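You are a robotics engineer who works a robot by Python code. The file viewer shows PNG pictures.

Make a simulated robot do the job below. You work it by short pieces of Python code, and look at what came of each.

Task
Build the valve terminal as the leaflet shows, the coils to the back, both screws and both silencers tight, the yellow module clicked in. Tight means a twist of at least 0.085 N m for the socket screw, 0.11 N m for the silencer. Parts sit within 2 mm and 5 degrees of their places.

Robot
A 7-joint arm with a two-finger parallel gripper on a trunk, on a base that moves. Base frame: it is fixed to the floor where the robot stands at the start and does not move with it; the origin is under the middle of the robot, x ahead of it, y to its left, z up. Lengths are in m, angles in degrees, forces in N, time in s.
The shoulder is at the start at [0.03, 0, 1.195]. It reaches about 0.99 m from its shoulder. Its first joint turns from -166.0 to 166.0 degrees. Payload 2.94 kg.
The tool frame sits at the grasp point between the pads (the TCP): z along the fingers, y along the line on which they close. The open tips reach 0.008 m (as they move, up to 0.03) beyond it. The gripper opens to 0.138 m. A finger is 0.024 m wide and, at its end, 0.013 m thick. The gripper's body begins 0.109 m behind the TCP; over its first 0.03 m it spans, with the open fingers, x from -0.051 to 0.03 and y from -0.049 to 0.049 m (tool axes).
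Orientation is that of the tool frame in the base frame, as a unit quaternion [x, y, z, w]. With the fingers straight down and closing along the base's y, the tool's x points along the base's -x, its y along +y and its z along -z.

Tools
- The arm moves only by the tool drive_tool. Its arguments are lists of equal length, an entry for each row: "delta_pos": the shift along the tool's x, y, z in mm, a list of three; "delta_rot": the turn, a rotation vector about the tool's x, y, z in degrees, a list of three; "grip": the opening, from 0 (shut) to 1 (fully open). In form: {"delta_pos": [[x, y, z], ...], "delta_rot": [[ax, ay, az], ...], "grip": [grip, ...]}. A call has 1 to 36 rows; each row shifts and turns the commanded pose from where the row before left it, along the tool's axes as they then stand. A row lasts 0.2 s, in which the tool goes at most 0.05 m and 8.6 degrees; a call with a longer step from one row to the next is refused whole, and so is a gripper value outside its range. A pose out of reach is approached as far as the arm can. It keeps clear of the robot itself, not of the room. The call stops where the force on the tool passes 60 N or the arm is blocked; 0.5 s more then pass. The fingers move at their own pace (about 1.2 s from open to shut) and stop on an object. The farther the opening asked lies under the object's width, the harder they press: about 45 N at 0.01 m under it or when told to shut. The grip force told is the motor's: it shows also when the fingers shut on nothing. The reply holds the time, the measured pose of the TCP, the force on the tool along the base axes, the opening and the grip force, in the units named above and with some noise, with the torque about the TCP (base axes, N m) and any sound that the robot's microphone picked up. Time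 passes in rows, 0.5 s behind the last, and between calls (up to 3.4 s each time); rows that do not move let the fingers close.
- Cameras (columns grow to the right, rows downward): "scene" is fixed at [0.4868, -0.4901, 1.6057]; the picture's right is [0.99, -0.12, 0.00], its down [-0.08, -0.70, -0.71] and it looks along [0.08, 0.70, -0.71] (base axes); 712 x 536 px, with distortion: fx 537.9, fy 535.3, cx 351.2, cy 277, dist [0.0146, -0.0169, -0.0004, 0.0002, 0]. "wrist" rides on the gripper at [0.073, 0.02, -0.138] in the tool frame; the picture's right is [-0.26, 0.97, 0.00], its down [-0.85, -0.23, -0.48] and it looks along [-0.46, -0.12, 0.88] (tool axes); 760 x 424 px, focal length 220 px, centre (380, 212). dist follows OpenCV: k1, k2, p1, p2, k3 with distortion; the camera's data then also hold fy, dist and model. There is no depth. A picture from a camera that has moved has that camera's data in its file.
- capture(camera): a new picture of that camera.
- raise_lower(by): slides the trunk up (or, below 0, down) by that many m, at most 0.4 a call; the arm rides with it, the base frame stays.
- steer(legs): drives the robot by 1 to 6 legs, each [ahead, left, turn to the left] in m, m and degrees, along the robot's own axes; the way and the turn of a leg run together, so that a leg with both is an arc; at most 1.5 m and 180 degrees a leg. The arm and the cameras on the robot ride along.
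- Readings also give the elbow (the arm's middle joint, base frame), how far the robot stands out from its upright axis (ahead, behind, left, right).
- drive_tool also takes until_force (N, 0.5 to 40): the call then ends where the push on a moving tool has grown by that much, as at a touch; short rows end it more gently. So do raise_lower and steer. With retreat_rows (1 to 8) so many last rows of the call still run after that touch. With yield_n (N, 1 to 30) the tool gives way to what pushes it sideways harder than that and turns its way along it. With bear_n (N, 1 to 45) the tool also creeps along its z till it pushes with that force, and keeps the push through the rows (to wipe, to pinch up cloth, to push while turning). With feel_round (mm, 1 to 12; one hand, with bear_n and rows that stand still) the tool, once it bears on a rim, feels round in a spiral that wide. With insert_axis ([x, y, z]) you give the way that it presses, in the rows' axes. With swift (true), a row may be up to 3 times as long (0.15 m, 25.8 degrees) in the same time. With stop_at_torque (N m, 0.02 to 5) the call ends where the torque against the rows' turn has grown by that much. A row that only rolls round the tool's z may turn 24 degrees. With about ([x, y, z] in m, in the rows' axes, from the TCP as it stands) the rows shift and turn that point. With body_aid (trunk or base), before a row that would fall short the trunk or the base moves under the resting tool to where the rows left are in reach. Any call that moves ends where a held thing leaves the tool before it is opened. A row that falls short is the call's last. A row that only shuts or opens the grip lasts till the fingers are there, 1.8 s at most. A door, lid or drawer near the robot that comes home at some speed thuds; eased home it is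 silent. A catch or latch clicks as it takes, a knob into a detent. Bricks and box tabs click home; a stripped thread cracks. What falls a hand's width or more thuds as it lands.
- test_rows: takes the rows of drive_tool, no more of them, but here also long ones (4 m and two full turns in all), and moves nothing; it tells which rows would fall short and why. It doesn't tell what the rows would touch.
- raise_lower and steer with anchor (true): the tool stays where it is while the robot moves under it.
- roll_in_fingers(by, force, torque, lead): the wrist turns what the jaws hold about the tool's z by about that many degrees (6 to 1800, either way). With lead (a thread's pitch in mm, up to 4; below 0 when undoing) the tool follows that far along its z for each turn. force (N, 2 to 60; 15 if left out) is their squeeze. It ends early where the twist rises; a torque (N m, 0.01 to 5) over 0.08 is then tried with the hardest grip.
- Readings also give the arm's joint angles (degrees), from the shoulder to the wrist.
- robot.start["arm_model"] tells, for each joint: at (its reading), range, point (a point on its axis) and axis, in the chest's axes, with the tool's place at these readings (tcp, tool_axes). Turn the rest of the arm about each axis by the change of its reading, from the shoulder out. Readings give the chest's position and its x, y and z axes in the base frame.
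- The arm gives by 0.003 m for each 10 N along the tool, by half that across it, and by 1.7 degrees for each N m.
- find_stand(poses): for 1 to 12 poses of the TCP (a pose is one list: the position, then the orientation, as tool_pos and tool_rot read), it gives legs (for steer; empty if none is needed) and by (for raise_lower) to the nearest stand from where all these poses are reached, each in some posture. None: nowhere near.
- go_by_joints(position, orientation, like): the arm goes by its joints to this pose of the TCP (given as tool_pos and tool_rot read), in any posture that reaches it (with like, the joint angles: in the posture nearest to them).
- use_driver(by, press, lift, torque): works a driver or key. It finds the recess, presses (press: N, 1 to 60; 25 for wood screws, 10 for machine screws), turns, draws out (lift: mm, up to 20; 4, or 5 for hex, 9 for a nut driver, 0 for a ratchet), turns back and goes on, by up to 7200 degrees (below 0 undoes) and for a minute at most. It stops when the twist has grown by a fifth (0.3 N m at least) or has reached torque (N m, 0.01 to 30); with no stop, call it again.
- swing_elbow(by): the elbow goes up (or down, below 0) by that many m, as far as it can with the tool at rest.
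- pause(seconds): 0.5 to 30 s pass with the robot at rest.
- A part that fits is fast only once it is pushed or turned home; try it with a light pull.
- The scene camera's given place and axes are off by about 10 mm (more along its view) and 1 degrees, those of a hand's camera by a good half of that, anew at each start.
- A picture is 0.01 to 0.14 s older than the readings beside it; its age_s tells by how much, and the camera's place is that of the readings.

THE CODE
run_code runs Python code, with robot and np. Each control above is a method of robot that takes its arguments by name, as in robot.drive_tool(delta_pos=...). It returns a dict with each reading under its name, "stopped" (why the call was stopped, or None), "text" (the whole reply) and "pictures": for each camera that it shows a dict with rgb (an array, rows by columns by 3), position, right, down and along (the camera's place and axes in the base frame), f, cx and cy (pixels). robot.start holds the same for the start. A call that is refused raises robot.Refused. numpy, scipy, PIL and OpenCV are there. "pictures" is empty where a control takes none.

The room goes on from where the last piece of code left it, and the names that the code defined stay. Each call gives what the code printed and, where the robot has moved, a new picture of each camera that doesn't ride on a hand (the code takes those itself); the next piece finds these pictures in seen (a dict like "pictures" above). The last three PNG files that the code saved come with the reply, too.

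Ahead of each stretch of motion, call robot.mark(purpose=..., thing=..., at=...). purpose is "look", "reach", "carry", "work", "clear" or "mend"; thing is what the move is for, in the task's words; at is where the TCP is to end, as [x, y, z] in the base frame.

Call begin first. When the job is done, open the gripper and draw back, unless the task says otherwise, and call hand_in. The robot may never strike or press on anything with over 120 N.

Request:
begin()

```text
The code runs in /workdir/runs/start0.
clock: 0.0
tool_pos: [0.2019, 0.3832, 1.1893]
tool_rot: [0.0, 1.0, 0.0, 0.0]
wrist_force: [-0.3, 0.1, -0.6]
moment: [0.03, 0.0, 0.01]
opening: 0.1377
gripper_force: 0.1
joint angles: [-50.3, 7.4, 17.1, 102.8, -2.3, 70.0, 68.1]
elbow: [0.072, 0.0651, 1.5464]
trunk travel left (down, up): [-0.415, 0.038]
robot x, y, heading: [0.0001, -0.0028, 0.0]
stands out: [0.283, 0.283, 0.476, 0.283]
chest position: [0.0001, 0.001, 1.1949]
chest axes: [[1.0, 0.0, 0.0], [0.0, 1.0, 0.0], [0.0, 0.0, 1.0]]
at 0 s; pictures: scene
```

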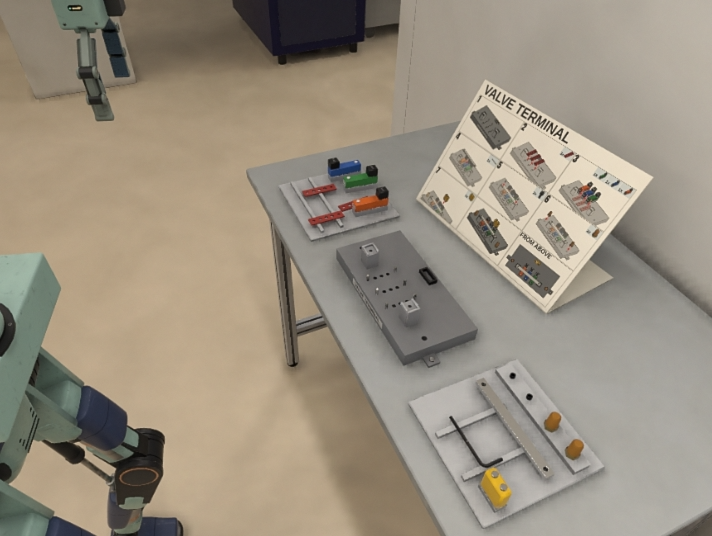

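```python
import numpy as np, cv2
from PIL import Image
s=robot.start
print(s.keys())
print(s['text'])
print(s['arm_model'])
p=s['pictures']['scene']
print({k:v for k,v in p.items() if k!='rgb'})
im=p['rgb']
def crop(im,x0,y0,x1,y1,sc,name):
    c=im[y0:y1,x0:x1]
    c=cv2.resize(c,None,fx=sc,fy=sc,interpolation=cv2.INTER_CUBIC)
    Image.fromarray(c).save(name)
crop(im,405,70,665,320,4,'a.png')
crop(im,265,140,495,375,4,'b.png')
w=robot.capture(camera='wrist')
print(w['text'])
Image.fromarray(w['pictures']['wrist']['rgb']).save('c.png')
```

```text
dict_keys(['stopped', 'text', 'clock', 'tool_pos', 'tool_rot', 'wrist_force', 'moment', 'opening', 'gripper_force', 'joint angles', 'elbow', 'trunk travel left (down, up)', 'robot x, y, heading', 'stands out', 'chest position', 'chest axes', 'pictures', 'arm_model'])
clock: 0.0
tool_pos: [0.2019, 0.3832, 1.1893]
tool_rot: [0.0, 1.0, 0.0, 0.0]
wrist_force: [-0.3, 0.1, -0.6]
moment: [0.03, 0.0, 0.01]
opening: 0.1377
gripper_force: 0.1
joint angles: [-50.3, 7.4, 17.1, 102.8, -2.3, 70.0, 68.1]
elbow: [0.072, 0.0651, 1.5464]
trunk travel left (down, up): [-0.415, 0.038]
robot x, y, heading: [0.0001, -0.0028, 0.0]
stands out: [0.283, 0.283, 0.476, 0.283]
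chest position: [0.0001, 0.001, 1.1949]
chest axes: [[1.0, 0.0, 0.0], [0.0, 1.0, 0.0], [0.0, 0.0, 1.0]]
{'at': [-50.34, 7.4, 17.05, 102.84, -2.33, 70.03, 68.12], 'range': [[-164.0, 164.0], [-84.0, 118.0], [-147.0, 147.0], [2.0, 147.0], [-164.0, 164.0], [-115.0, 115.0], [-172.0, 172.0]], 'point': [[0.03, 0.0, -0.14], [0.03, 0.0, 0.0], [0.0389, 0.0107, 0.1071], [0.0726, 0.0671, 0.3528], [0.1176, 0.175, 0.3468], [0.2013, 0.3826, 0.2658], [0.2013, 0.3826, 0.1958]], 'axis': [[0.0, 0.0, -1.0], [-0.7698, 0.6383, 0.0], [0.0822, 0.0992, 0.9917], [-0.9216, 0.3864, 0.0378], [0.3516, 0.872, -0.3405], [-0.9275, 0.3738, -0.0004], [0.0008, 0.0008, -1.0]], 'slides': [False, False, False, False, False, False, False], 'tcp': [0.2015, 0.3828, -0.0062], 'tool_axes': [[-1.0, 0.0013, -0.0008], [0.0012, 1.0, 0.0008], [0.0008, 0.0008, -1.0]]}
{'position': array([ 0.4868, -0.4901,  1.6057]), 'right': array([ 0.9928, -0.1198,  0.    ]), 'down': array([-0.0845, -0.7003, -0.7088]), 'along': array([ 0.0849,  0.7037, -0.7054]), 'f': 537.9, 'cx': 351.2, 'cy': 277.0, 'fy': 535.3, 'dist': array([ 0.0146, -0.0169, -0.0004,  0.0002,  0.    ]), 'model': 'radial', 'age_s': 0.034}
taken
at 0 s; pictures: a.png, b.png, c.png
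```

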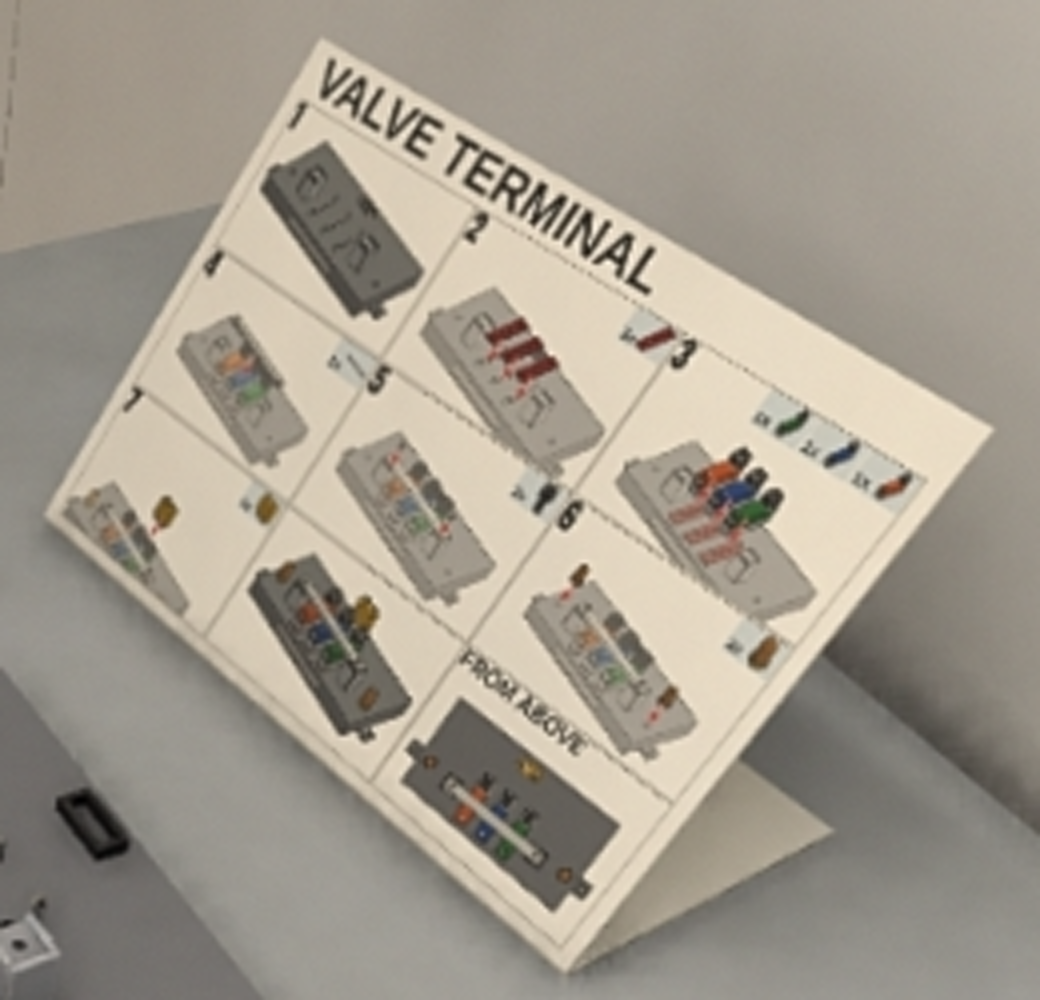

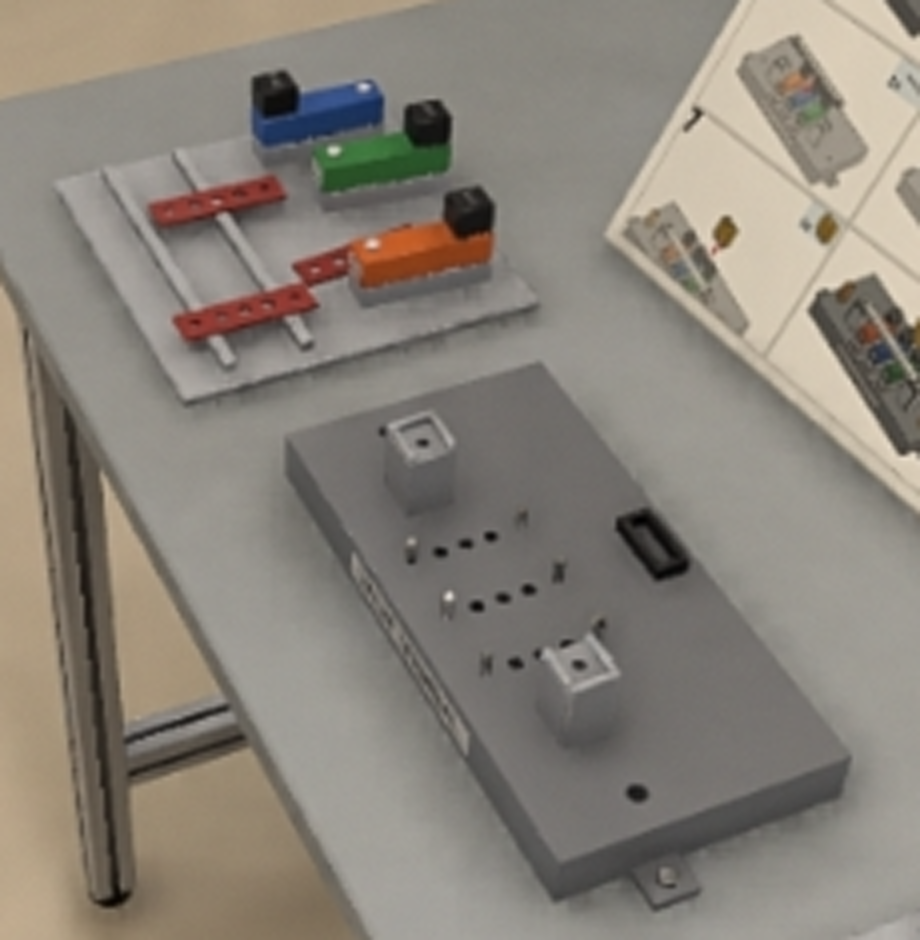

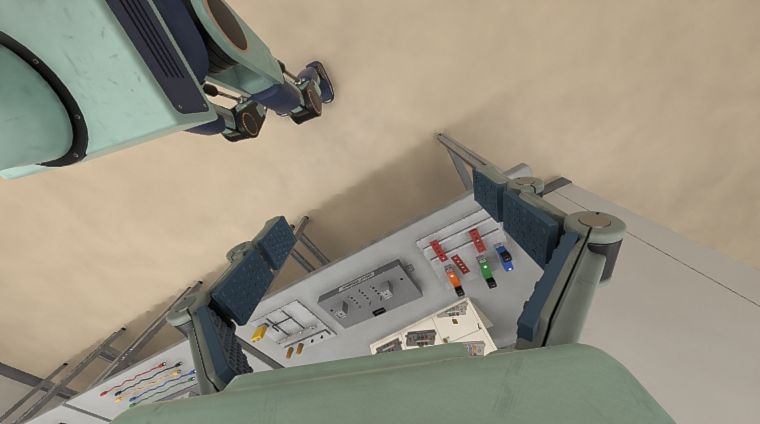

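```python
def avg(cam,n=8):
    ps=[robot.capture(camera=cam)['pictures'][cam] for _ in range(n)]
    p=dict(ps[-1]); p['rgbf']=np.mean([q['rgb'].astype(np.float32) for q in ps],0); p['rgb']=np.clip(p['rgbf']+.5,0,255).astype(np.uint8)
    for k in ('position','right','down','along'):
        p[k]=np.mean([q[k] for q in ps],0)
    return p
S0=avg('scene',12); W0=avg('wrist',12)
print({k:v for k,v in W0.items() if not k.startswith('rgb')})
crop(S0['rgb'],400,345,615,536,5,'a.png')
crop(S0['rgb'],270,145,410,250,7,'b.png')
crop(W0['rgb'],230,200,540,370,4,'c.png')
r=robot.capture(camera='wrist'); print(r.keys())
```

```text
{'position': array([0.128 , 0.4021, 1.3266]), 'right': array([0.2638, 0.9645, 0.0014]), 'down': array([ 0.8482, -0.2327,  0.4758]), 'along': array([ 0.4593, -0.1243, -0.8795]), 'f': 219.5, 'cx': 380.0, 'cy': 212.0, 'age_s': 0.047}
dict_keys(['stopped', 'text', 'taken', 'pictures'])
at 0 s; pictures: a.png, b.png, c.png
```

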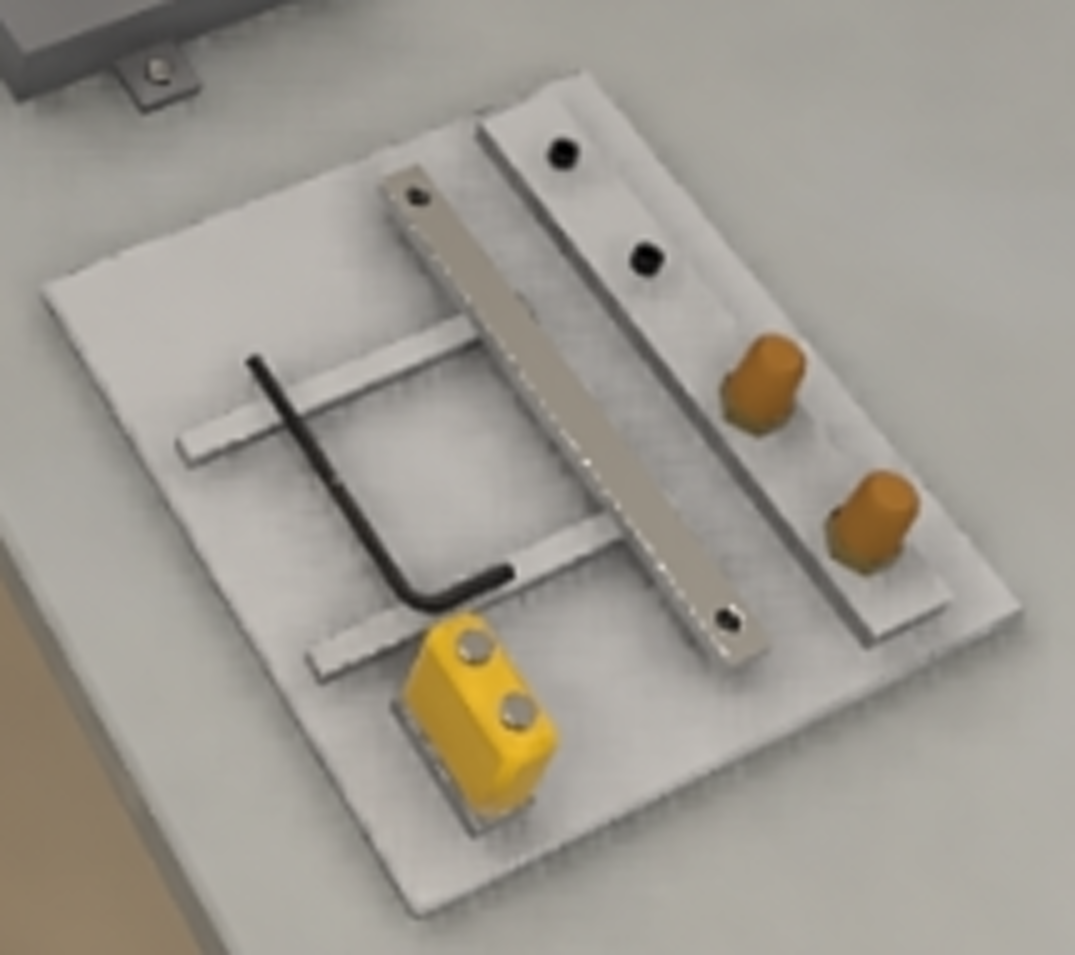

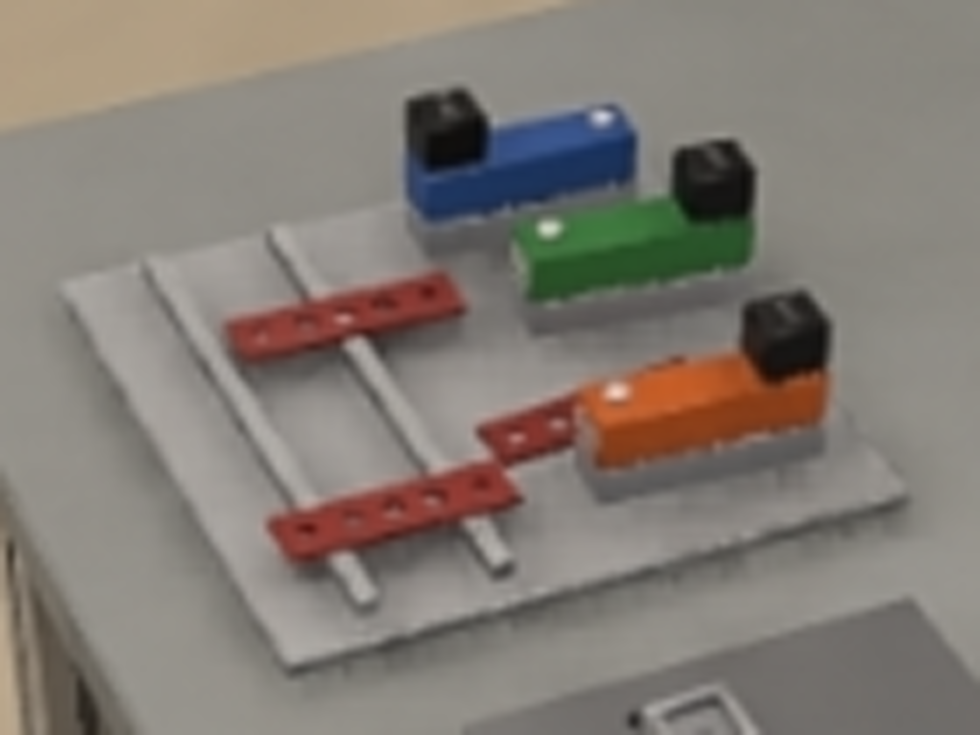

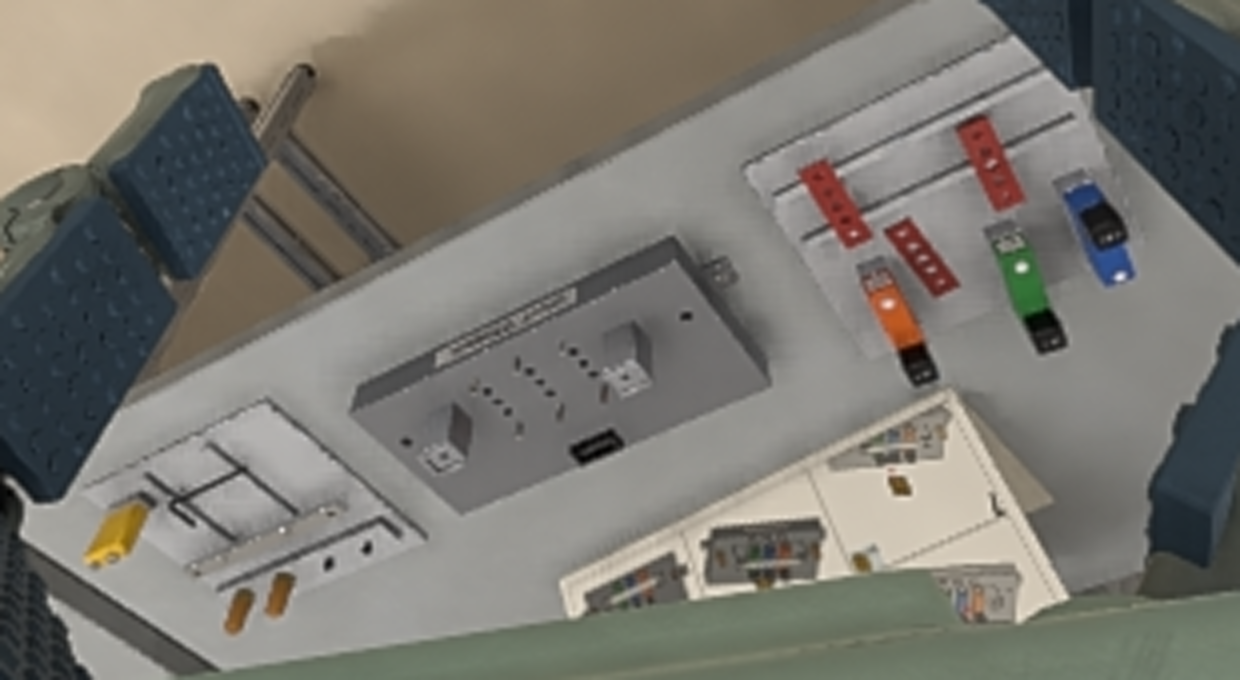

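```python
from scipy.spatial.transform import Rotation as Rot
from scipy.optimize import least_squares
np.set_printoptions(precision=4,suppress=True,linewidth=160)
def Rcam(p):
    M=np.array([p['right'],p['down'],p['along']]).T
    U,_,Vt=np.linalg.svd(M); return U@Vt
def ray(p,uv):
    u,v=uv
    if 'dist' in p:
        K=np.array([[p['f'],0,p['cx']],[0,p['fy'],p['cy']],[0,0,1]])
        x,y=cv2.undistortPoints(np.array([[[u,v]]],float),K,np.array(p['dist']))[0,0]
    else: x,y=(u-p['cx'])/p['f'],(v-p['cy'])/p['f']
    d=Rcam(p)@np.array([x,y,1.]); return np.array(p['position']),d/np.linalg.norm(d)
def proj(p,X):
    X=np.atleast_2d(X); c=(X-p['position'])@Rcam(p)
    x=c[:,0]/c[:,2]; y=c[:,1]/c[:,2]
    if 'dist' in p:
        k1,k2,p1,p2,k3=p['dist']; r2=x*x+y*y; g=1+k1*r2+k2*r2**2+k3*r2**3
        x,y=x*g+2*p1*x*y+p2*(r2+2*x*x), y*g+p1*(r2+2*y*y)+2*p2*x*y
    return np.c_[x*p['f']+p['cx'],y*p.get('fy',p['f'])+p['cy']]
def tri(obs):
    A=np.zeros((3,3));b=np.zeros(3)
    for p,uv in obs:
        o,d=ray(p,uv); M=np.eye(3)-np.outer(d,d); A+=M;b+=M@o
    X=np.linalg.solve(A,b)
    return X,[np.linalg.norm(proj(p,X)[0]-uv) for p,uv in obs]
def onz(p,uv,z):
    o,d=ray(p,uv); return o+d*(z-o[2])/d[2]
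def un(x0,y0,sc): return lambda u,v:np.array([x0+(u+.5)/sc-.5,y0+(v+.5)/sc-.5])
s1=un(265,140,4); s2=un(400,345,5); s3=un(270,145,7); w1=un(230,200,4)
C={'silR':(s1(637,793),w1(406,441)),'silL':(s1(383,431),w1(686,316)),
'postL':(s1(423,442),w1(626,377)),'postR':(s1(579,665),w1(442,457)),
'mFL':(s1(286,438),w1(684,256)),'mBL':(s1(541,362),w1(771,382)),'mBR':(s1(850,757),w1(463,514)),'mFR':(s1(560,865),w1(351,409)),
'orBtn':(s3(617,392),w1(888,303)),'grBtn':(s3(549,228),w1(1021,267)),'blBtn':(s3(601,118),w1(1120,275)),
'scr1':(s2(563,153),w1(366,548)),'scr2':(s2(647,259),w1(329,564)),'trayRFL':(s2(42,289),w1(271,401)),'trayLFR':(s3(290,665),w1(743,165)),
'bar1':(s2(418,196),w1(331,511)),'bar2':(s2(728,620),w1(196,571))}
for k,(a,b) in C.items():
    X,e=tri([(S0,a),(W0,b)]); print(k,X,np.round(e,1))
```

```text
silR [0.6842 0.0887 0.8536] [1.9 1.1]
silL [0.6044 0.3379 0.8581] [1.2 0.9]
postL [0.617 0.289 0.892] [1.6 1.2]
postR [0.6641 0.1335 0.8918] [2.  1.2]
mFL [0.5548 0.348  0.8502] [1.  0.7]
mBL [0.6963 0.3861 0.8537] [2.  1.5]
mBR [0.7859 0.1001 0.8518] [1.1 0.6]
mFR [0.6433 0.0572 0.8485] [2.3 1.2]
orBtn [0.6168 0.4795 0.872 ] [1.5 1.3]
grBtn [0.6055 0.5703 0.8741] [1.5 1.4]
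blBtn [0.6316 0.6359 0.8735] [1.4 1.5]
scr1 [ 0.8163 -0.0028  0.8475] [1.8 0.9]
scr2 [ 0.8304 -0.0453  0.8466] [1.7 0.8]
trayRFL [ 0.6376 -0.0193  0.8259] [0.8 0.4]
trayLFR [0.5036 0.4041 0.8321] [1.7 1.4]
bar1 [ 0.7627 -0.0132  0.8457] [2.4 1.2]
bar2 [ 0.8095 -0.1674  0.8464] [2.6 1. ]
at 0 s; pictures: none, as the robot has not moved
```

```python
th=np.radians(17.5)
U=np.array([np.cos(th),np.sin(th),0]);V=np.array([-np.sin(th),np.cos(th),0]);Z=np.array([0,0,1.])
def uv(X): X=np.asarray(X); return np.array([X@U,X@V,X@Z]).T
def xy(u,v,z): return u*U+v*V+z*Z
for n,px in {'edge1':(247,170),'edge2':(441,535),'left':(455,124),'lfBL':(416,198),'lfBR':(547,313),'back':(711,322)}.items():
    print(n,uv(onz(S0,px,0.822)))
l=un(405,70,4)
src=np.float32([l(322,38),l(994,430),l(567,974),l(44,514)])
dst=np.float32([[0,0],[1500,0],[1500,1100],[0,1100]])
H=cv2.getPerspectiveTransform(src,dst)
Image.fromarray(cv2.warpPerspective(S0['rgb'],H,(1500,1100),flags=cv2.INTER_LANCZOS4)).save('a.png')
def ortho(p,u0,u1,v0,v1,z,res=0.0005):
    # picture: up = +u (back), left = +v
    us=np.arange(u1,u0,-res); vs=np.arange(v1,v0,-res)
    uu,vv=np.meshgrid(us,vs,indexing='ij')
    X=uu.reshape(-1,1)*U+vv.reshape(-1,1)*V+z*Z
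    q=proj(p,X).reshape(len(us),len(vs),2).astype(np.float32)
    return cv2.remap(p['rgb'],q[...,0],q[...,1],cv2.INTER_CUBIC)
Image.fromarray(ortho(S0,0.55,0.9,-0.5,0.5,0.835,0.0006)).save('b.png')
```

```text
edge1 [0.5594 0.5727 0.822 ]
edge2 [ 0.5447 -0.4132  0.822 ]
left [1.1752 0.5533 0.822 ]
lfBL [0.8975 0.287  0.822 ]
lfBR [ 0.9455 -0.1429  0.822 ]
back [ 1.2137 -0.2895  0.822 ]
at 0 s; pictures: a.png, b.png
```

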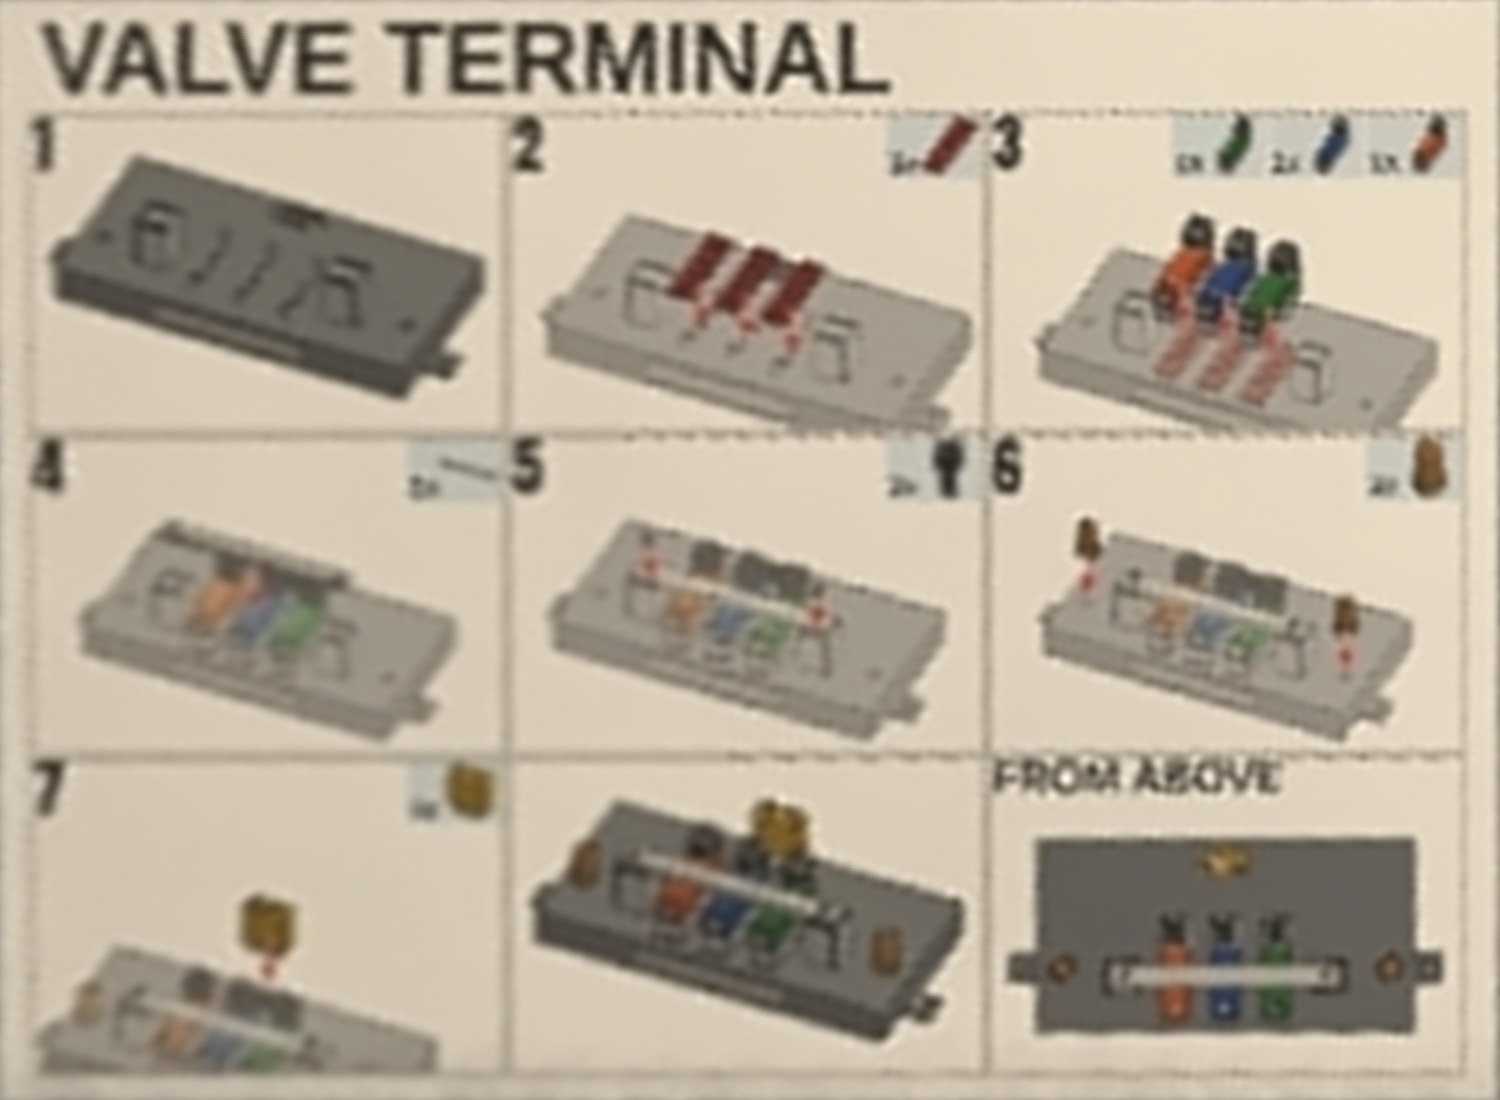

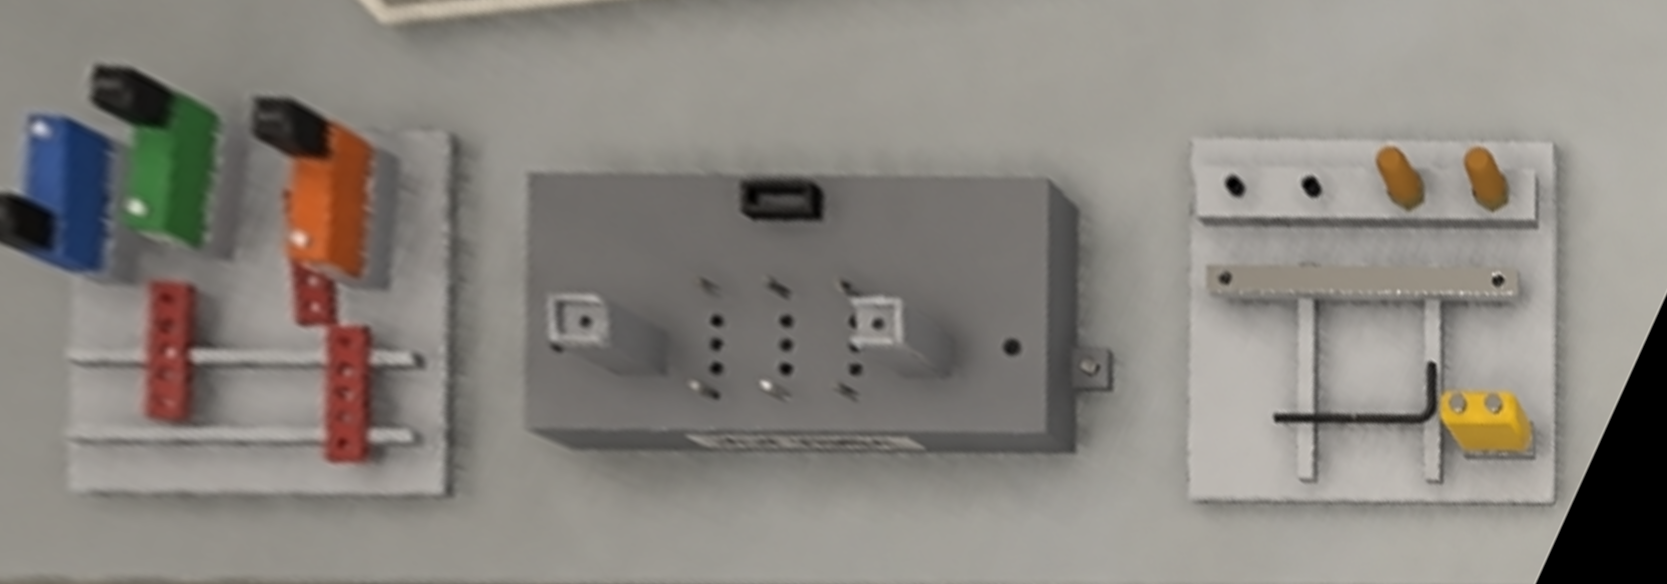

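```python
ps=[robot.capture(camera='wrist')['pictures']['wrist'] for _ in range(4)]
for q in ps: print(repr(q['position']),q['along'],q['right'],q['age_s'])
print(np.std([q['rgb'].astype(float) for q in ps],0).mean())
crop(W0['rgb'],150,200,320,400,5,'a.png')
crop(W0['rgb'],455,150,645,360,5,'b.png')
crop(S0['rgb'],40,0,150,135,7,'c.png')
def Rdown(yaw):  # yaw in deg relative to base; 0 = start orientation
    return Rot.from_euler('z',yaw,degrees=True)*Rot.from_quat([0,1,0,0])
P=[list(xy(*a))+list(Rdown(17.5+b).as_quat()) for a,b in [((0.77,0.43,0.87),0),((0.78,-0.40,0.87),0),((0.68,0,0.87),0),((0.62,0.3,0.85),0),((0.63,-0.39,0.87),0),((0.77,0.43,0.97),0)]]
print(robot.find_stand(poses=P))
```

```text
array([0.128 , 0.4021, 1.3266]) [ 0.4593 -0.1243 -0.8795] [0.2638 0.9645 0.0014] 0.047
array([0.128 , 0.4021, 1.3266]) [ 0.4593 -0.1243 -0.8795] [0.2638 0.9645 0.0014] 0.047
array([0.128 , 0.4021, 1.3266]) [ 0.4593 -0.1243 -0.8795] [0.2638 0.9645 0.0014] 0.047
array([0.128 , 0.4021, 1.3266]) [ 0.4593 -0.1243 -0.8795] [0.2638 0.9645 0.0014] 0.047
4.605502681723572
{'stopped': None, 'text': 'legs: [[0.3, 0.15, 0.0]]\nby: 0.0', 'legs': [[0.3, 0.15, 0.0]], 'by': 0.0, 'pictures': {}}
at 0 s; pictures: scene, a.png, b.png, c.png
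```

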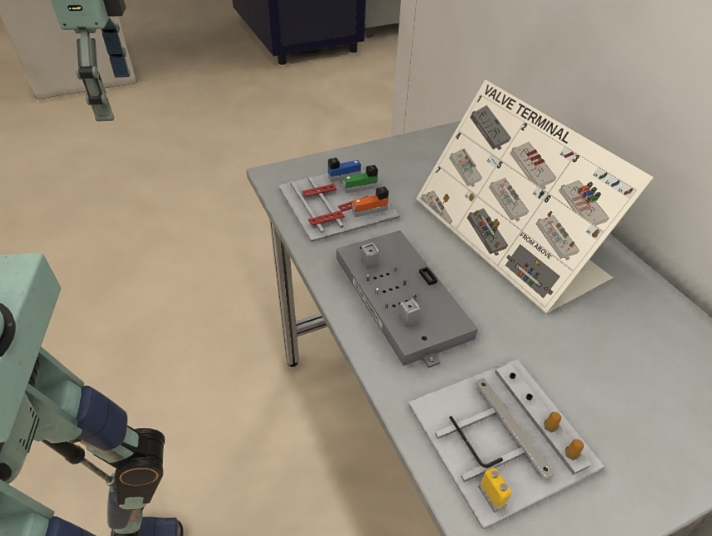

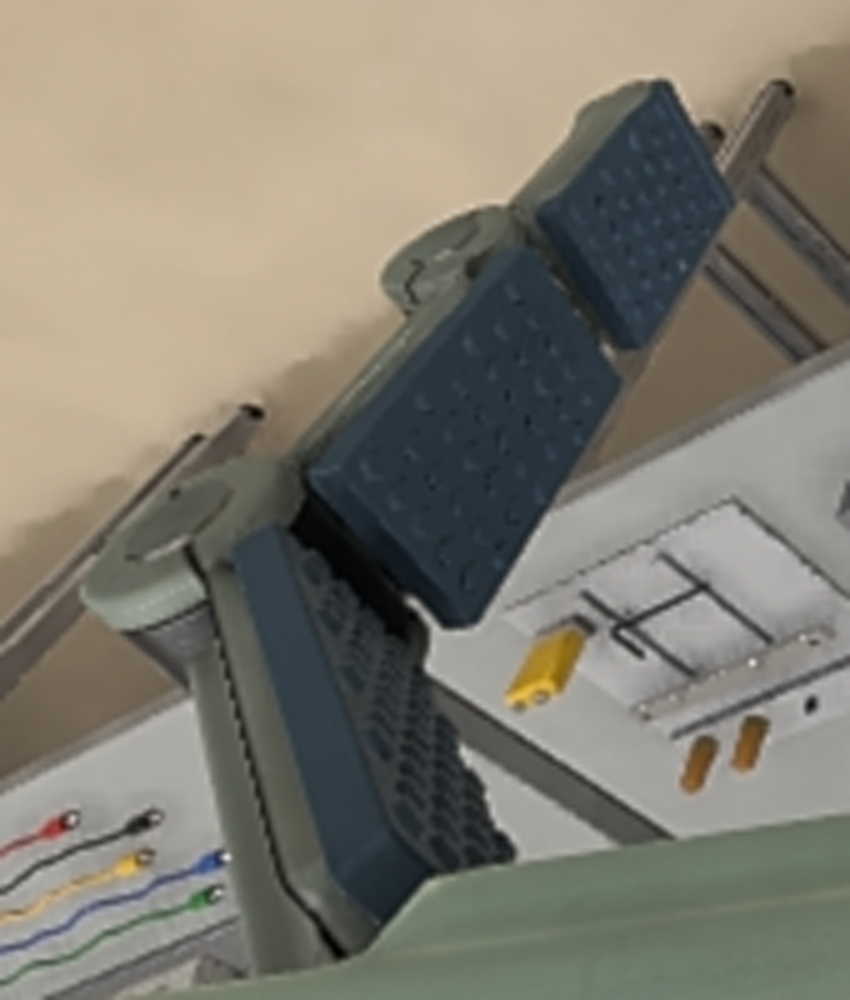

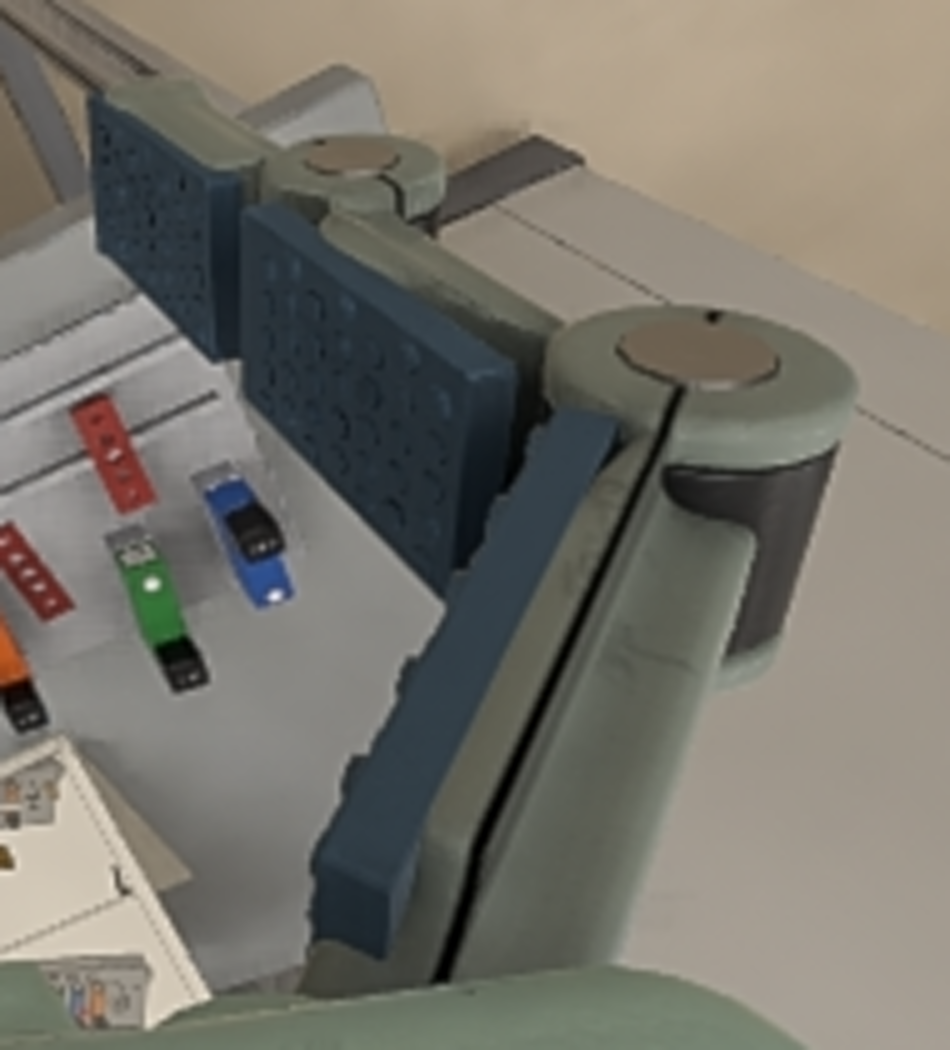

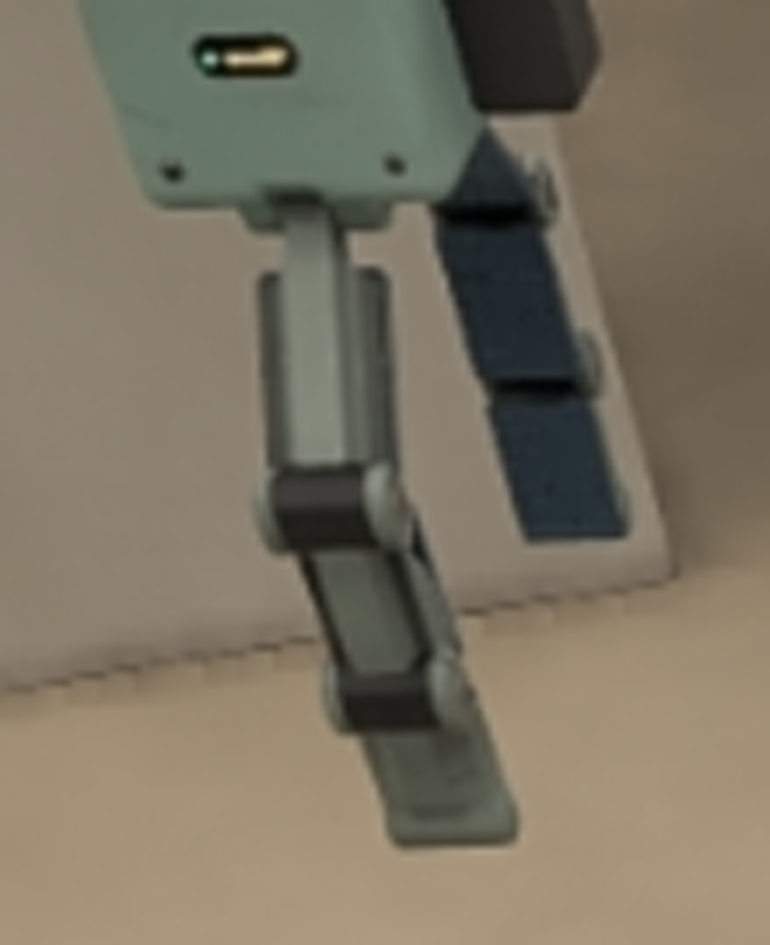

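```python
def show(r):
    print({k:r[k] for k in r if k not in ('text','pictures','chest axes','stands out','elbow','arm_model')})
robot.mark(purpose='reach',thing='first gasket',at=list(xy(0.432,0.383,1.189)))
d=0.231
r=robot.steer(legs=[[d*np.cos(np.radians(8.75)),d*np.sin(np.radians(8.75))+0.005,17.5]])
print(r['text'])
last=r
W1=avg('wrist',10)
Image.fromarray(cv2.resize(W1['rgb'],None,fx=2,fy=2,interpolation=cv2.INTER_CUBIC)).save('a.png')
print(uv(r['tool_pos']),W1['position'])
```

```text
clock: 2.9
tool_pos: [0.2944, 0.5008, 1.1887]
tool_rot: [-0.153, 0.988, 0.001, 0.0]
wrist_force: [0.5, -0.2, -0.3]
moment: [-0.02, 0.04, 0.0]
opening: 0.1377
gripper_force: 0.1
joint angles: [-37.0, 8.2, 32.0, 102.8, -4.6, 70.2, 70.3]
elbow: [0.2781, 0.1588, 1.5486]
trunk travel left (down, up): [-0.415, 0.039]
robot x, y, heading: [0.2167, 0.0726, 17.9]
stands out: [0.283, 0.283, 0.476, 0.283]
chest position: [0.218, 0.0739, 1.1941]
chest axes: [[0.9531, 0.3026, -0.0003], [-0.3026, 0.9531, -0.0001], [0.0003, 0.0001, 1.0]]
[0.4314 0.3891 1.1887] [0.2187 0.4966 1.3266]
at 3 s; pictures: scene, a.png
```

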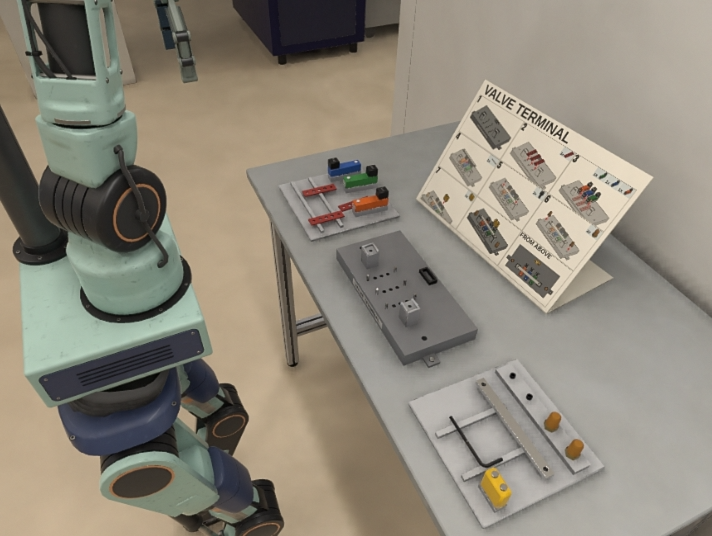

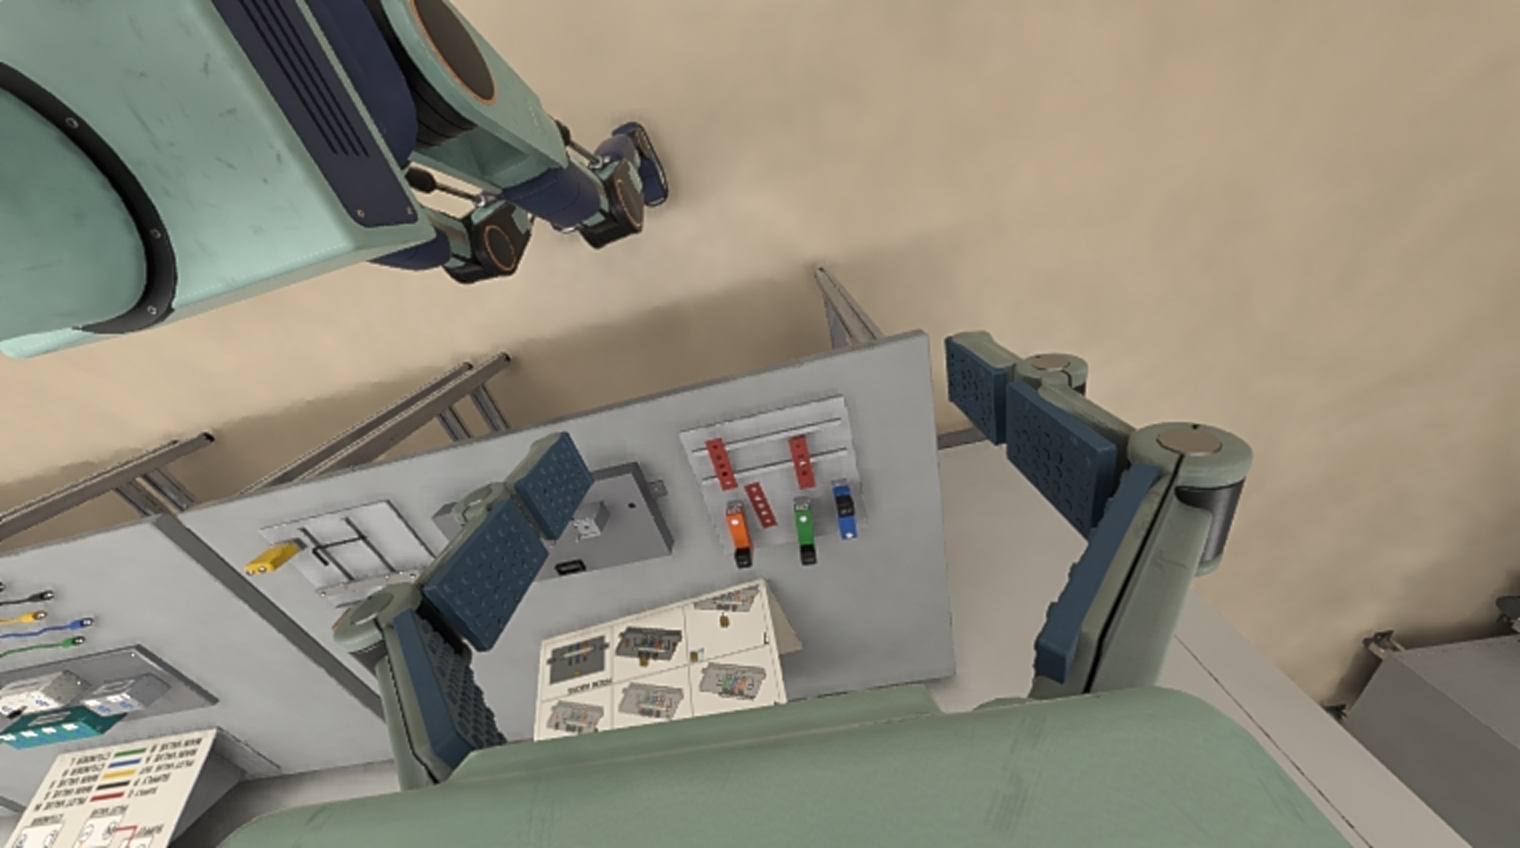

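```python
from scipy.spatial.transform import Slerp
OPEN=0.1377
LOG=[]   # (reading, picture)
def addlog(r,p): LOG.append((r,p))
addlog(robot.start,W0); addlog(last,W1)
def mount():
    ts=[];Rs=[]
    for r,p in LOG:
        Rt=Rot.from_quat(r['tool_rot']); ts.append(Rt.inv().apply(np.array(p['position'])-r['tool_pos'])); Rs.append((Rt.inv()*Rot.from_matrix(Rcam(p))).as_quat())
    return np.array(ts),Rot.from_quat(Rs)
ts,Rs=mount(); print(ts, Rs.as_rotvec(degrees=True))
MT=ts.mean(0); MR=Rs.mean()
def toolpose(p):
    Rt=Rot.from_matrix(Rcam(p))*MR.inv(); return np.array(p['position'])-Rt.apply(MT),Rt
def now():
    return toolpose(robot.capture(camera='wrist')['pictures']['wrist'])
GRIP=1.0
def rows_from(p0,R0,Ps,Rs):
    dp=[];dr=[]
    for P,R in zip(Ps,Rs):
        dp.append((R0.inv().apply(P-p0)*1000).tolist()); dr.append((R0.inv()*R).as_rotvec(degrees=True).tolist()); p0,R0=P,R
    return dp,dr
def plan(pts,R1=None,g=None,step=0.04,astep=7.5,rspan=(0,1),gspan=(0,1),nmin=2,start=None,hold=0,blend=0.04):
    p0,R0=start or now()
    R1=R0 if R1 is None else R1
    W=[p0]+[np.asarray(q,float) for q in pts]
    path=[W[0]]
    for i in range(1,len(W)-1):
        a,b,c=W[i-1],W[i],W[i+1]
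        la,lc=np.linalg.norm(a-b),np.linalg.norm(c-b)
        A=b+(a-b)*min(blend/la,0.5); Cc=b+(c-b)*min(blend/lc,0.5)
        for t in np.linspace(0,1,12): path.append((1-t)**2*A+2*t*(1-t)*b+t*t*Cc)
    path.append(W[-1]); path=np.array(path)
    s=np.r_[0,np.cumsum(np.linalg.norm(np.diff(path,axis=0),axis=1)+1e-9)]
    ang=np.degrees((R0.inv()*R1).magnitude())
    rv=(R0.inv()*R1).as_rotvec()
    g1=GRIP if g is None else g/OPEN
    n=nmin
    while True:
        t=(np.arange(n)+.5)/n; w=np.minimum(1,np.minimum(t,1-t)*n/2.5); f=np.cumsum(w)/w.sum()
        fr=np.clip((f-rspan[0])/(rspan[1]-rspan[0]),0,1)
        if np.diff(np.r_[0,f]).max()*s[-1]<=step and np.diff(np.r_[0,fr]).max()*ang<=astep: break
        n+=1
    Ps=[np.array([np.interp(x*s[-1],s,path[:,k]) for k in range(3)]) for x in f]
    Rr=[R0*Rot.from_rotvec(rv*x) for x in fr]
    gs=[float(GRIP+(g1-GRIP)*x) for x in np.clip((f-gspan[0])/(gspan[1]-gspan[0]),0,1)]
    dp,dr=rows_from(p0,R0,Ps,Rr)
    for _ in range(hold): dp.append([0,0,0]);dr.append([0,0,0]);gs.append(gs[-1])
    return dict(delta_pos=dp,delta_rot=dr,grip=[min(1,max(0,x)) for x in gs])
def yawtilt(R):
    e=(R*Rdown(17.5).inv()); M=e.as_matrix(); z=R.apply([0,0,1.])
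    return np.array([np.degrees(np.arctan2(M[1,0],M[0,0])),np.degrees(z@U),np.degrees(z@V)])
def brief(r):
    p=robot.capture(camera='wrist')['pictures']['wrist']; addlog({k:r[k] for k in ('tool_pos','tool_rot')},{k:p[k] for k in ('position','right','down','along')})
    P,R=toolpose(p)
    known=('clock','tool_pos','tool_rot','wrist_force','moment','opening','gripper_force','joint angles','elbow','trunk travel','robot x','stands out','chest ')
    extra=[l for l in r['text'].split('\n') if not l.startswith(known)]
    print('t',r['clock'],'uvz',uv(P),'read',uv(r['tool_pos']),'yaw/tilt',yawtilt(R).round(2),'F',uv(r['wrist_force']).round(1),'M',uv(r['moment']).round(2),'open',r['opening'],'gf',r['gripper_force'],'stop',r['stopped'],extra)
def drive(rows,**kw):
    global GRIP,last
    r=robot.drive_tool(**rows,**kw); GRIP=rows['grip'][-1]; last=r; brief(r); return r
VIEWS={'W0':W0,'W1':W1}
def snap(name,n=10):
    p=avg('wrist',n); p['opening']=last['opening']; VIEWS[name]=p; return p
def big(p,name='a.png',sc=2): Image.fromarray(cv2.resize(p['rgb'],None,fx=sc,fy=sc,interpolation=cv2.INTER_CUBIC)).save(name)
rows=plan([xy(0.61,0.29,0.99)],Rdown(17.5),g=0.06)
print(len(rows['grip']),robot.test_rows(**rows)['text'])
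robot.mark(purpose='reach',thing='first gasket',at=list(xy(0.655,0.285,0.86)))
drive(rows); p=snap('W2'); big(p); print(last['joint angles'])
```

```text
[[ 0.0739  0.0189 -0.1373]
 [ 0.0734  0.0192 -0.1379]] [[-19.9482 -25.985  102.8781]
 [-19.7877 -26.0092 102.876 ]]
10 every row is in reach
t 5.3 uvz [0.6103 0.2894 0.9902] read [0.6098 0.2891 0.9893] yaw/tilt [ 0.13  0.07 -0.03] F [-0.6 -0.5 -0.2] M [-0.03  0.01  0.  ] open 0.0601 gf 0.2 stop None ["joints allow a turn about the tool's z of: [180.0, -260.0]"]
[-22.7, 28.0, 19.7, 111.8, -13.6, 42.4, 50.5]
at 5 s; pictures: scene, a.png
```

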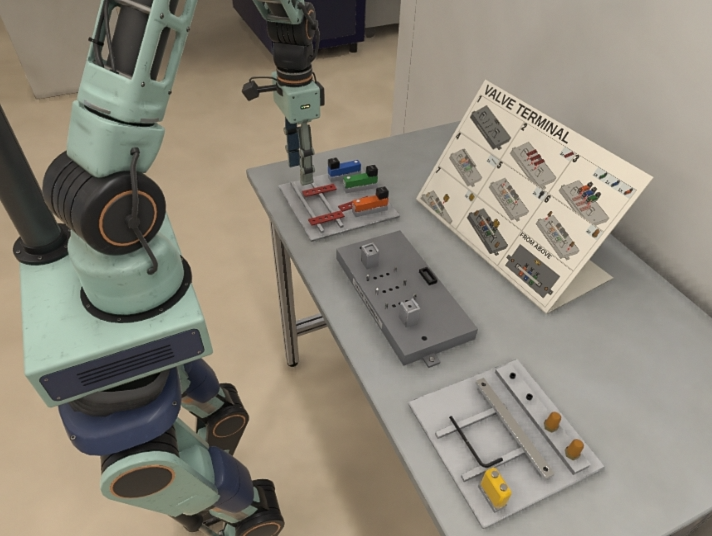

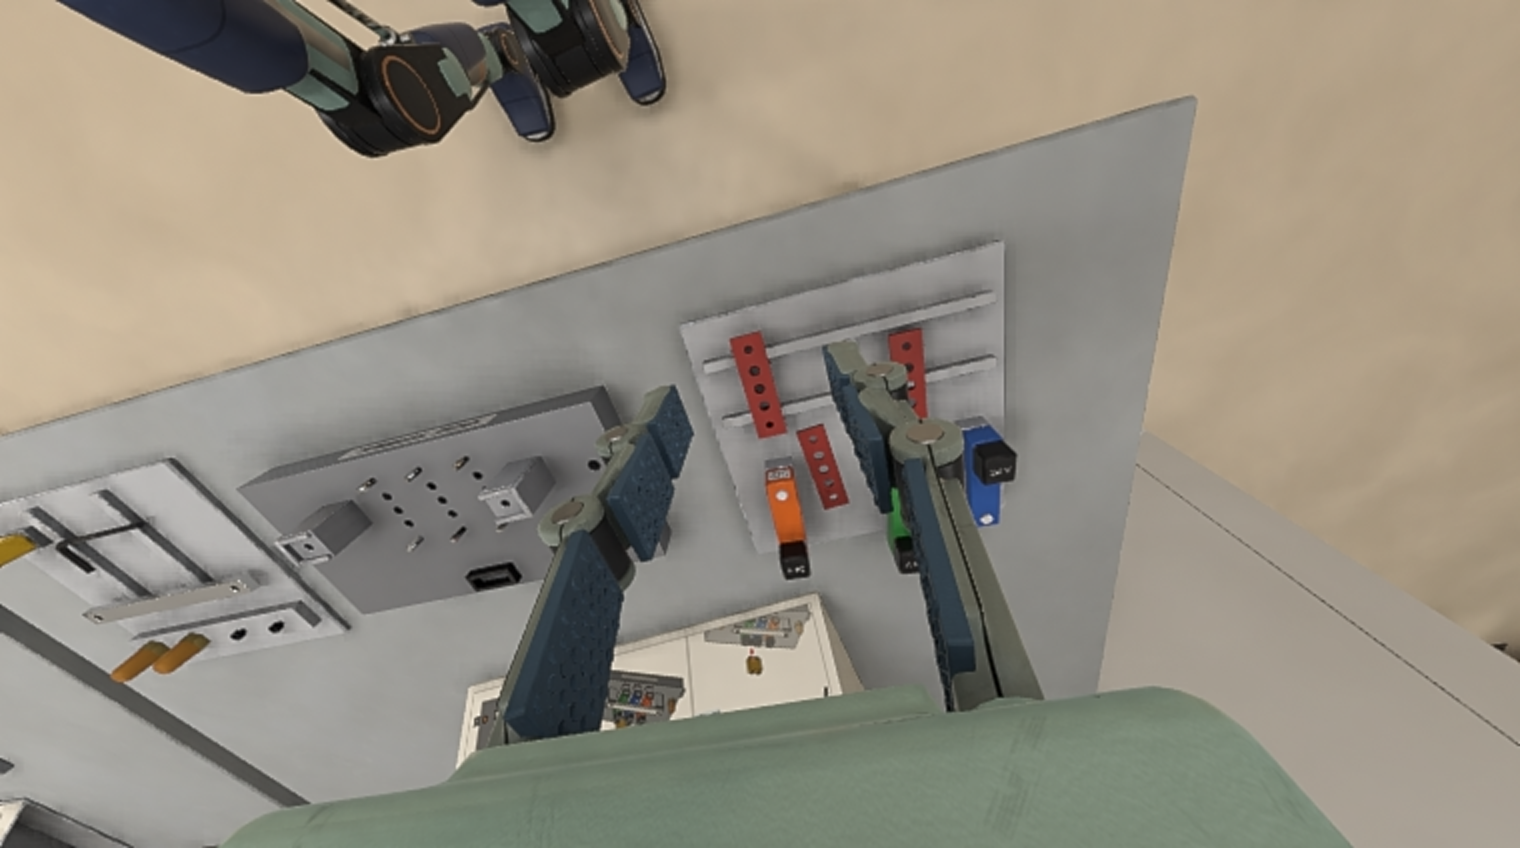

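```python
W2=VIEWS['W2']
crop(W2['rgb'],325,110,525,300,6,'a.png')
crop(W2['rgb'],100,180,345,325,6,'b.png')
crop(W1['rgb'],260,155,480,305,6,'c.png')
```

```text
at 5 s; pictures: a.png, b.png, c.png
```

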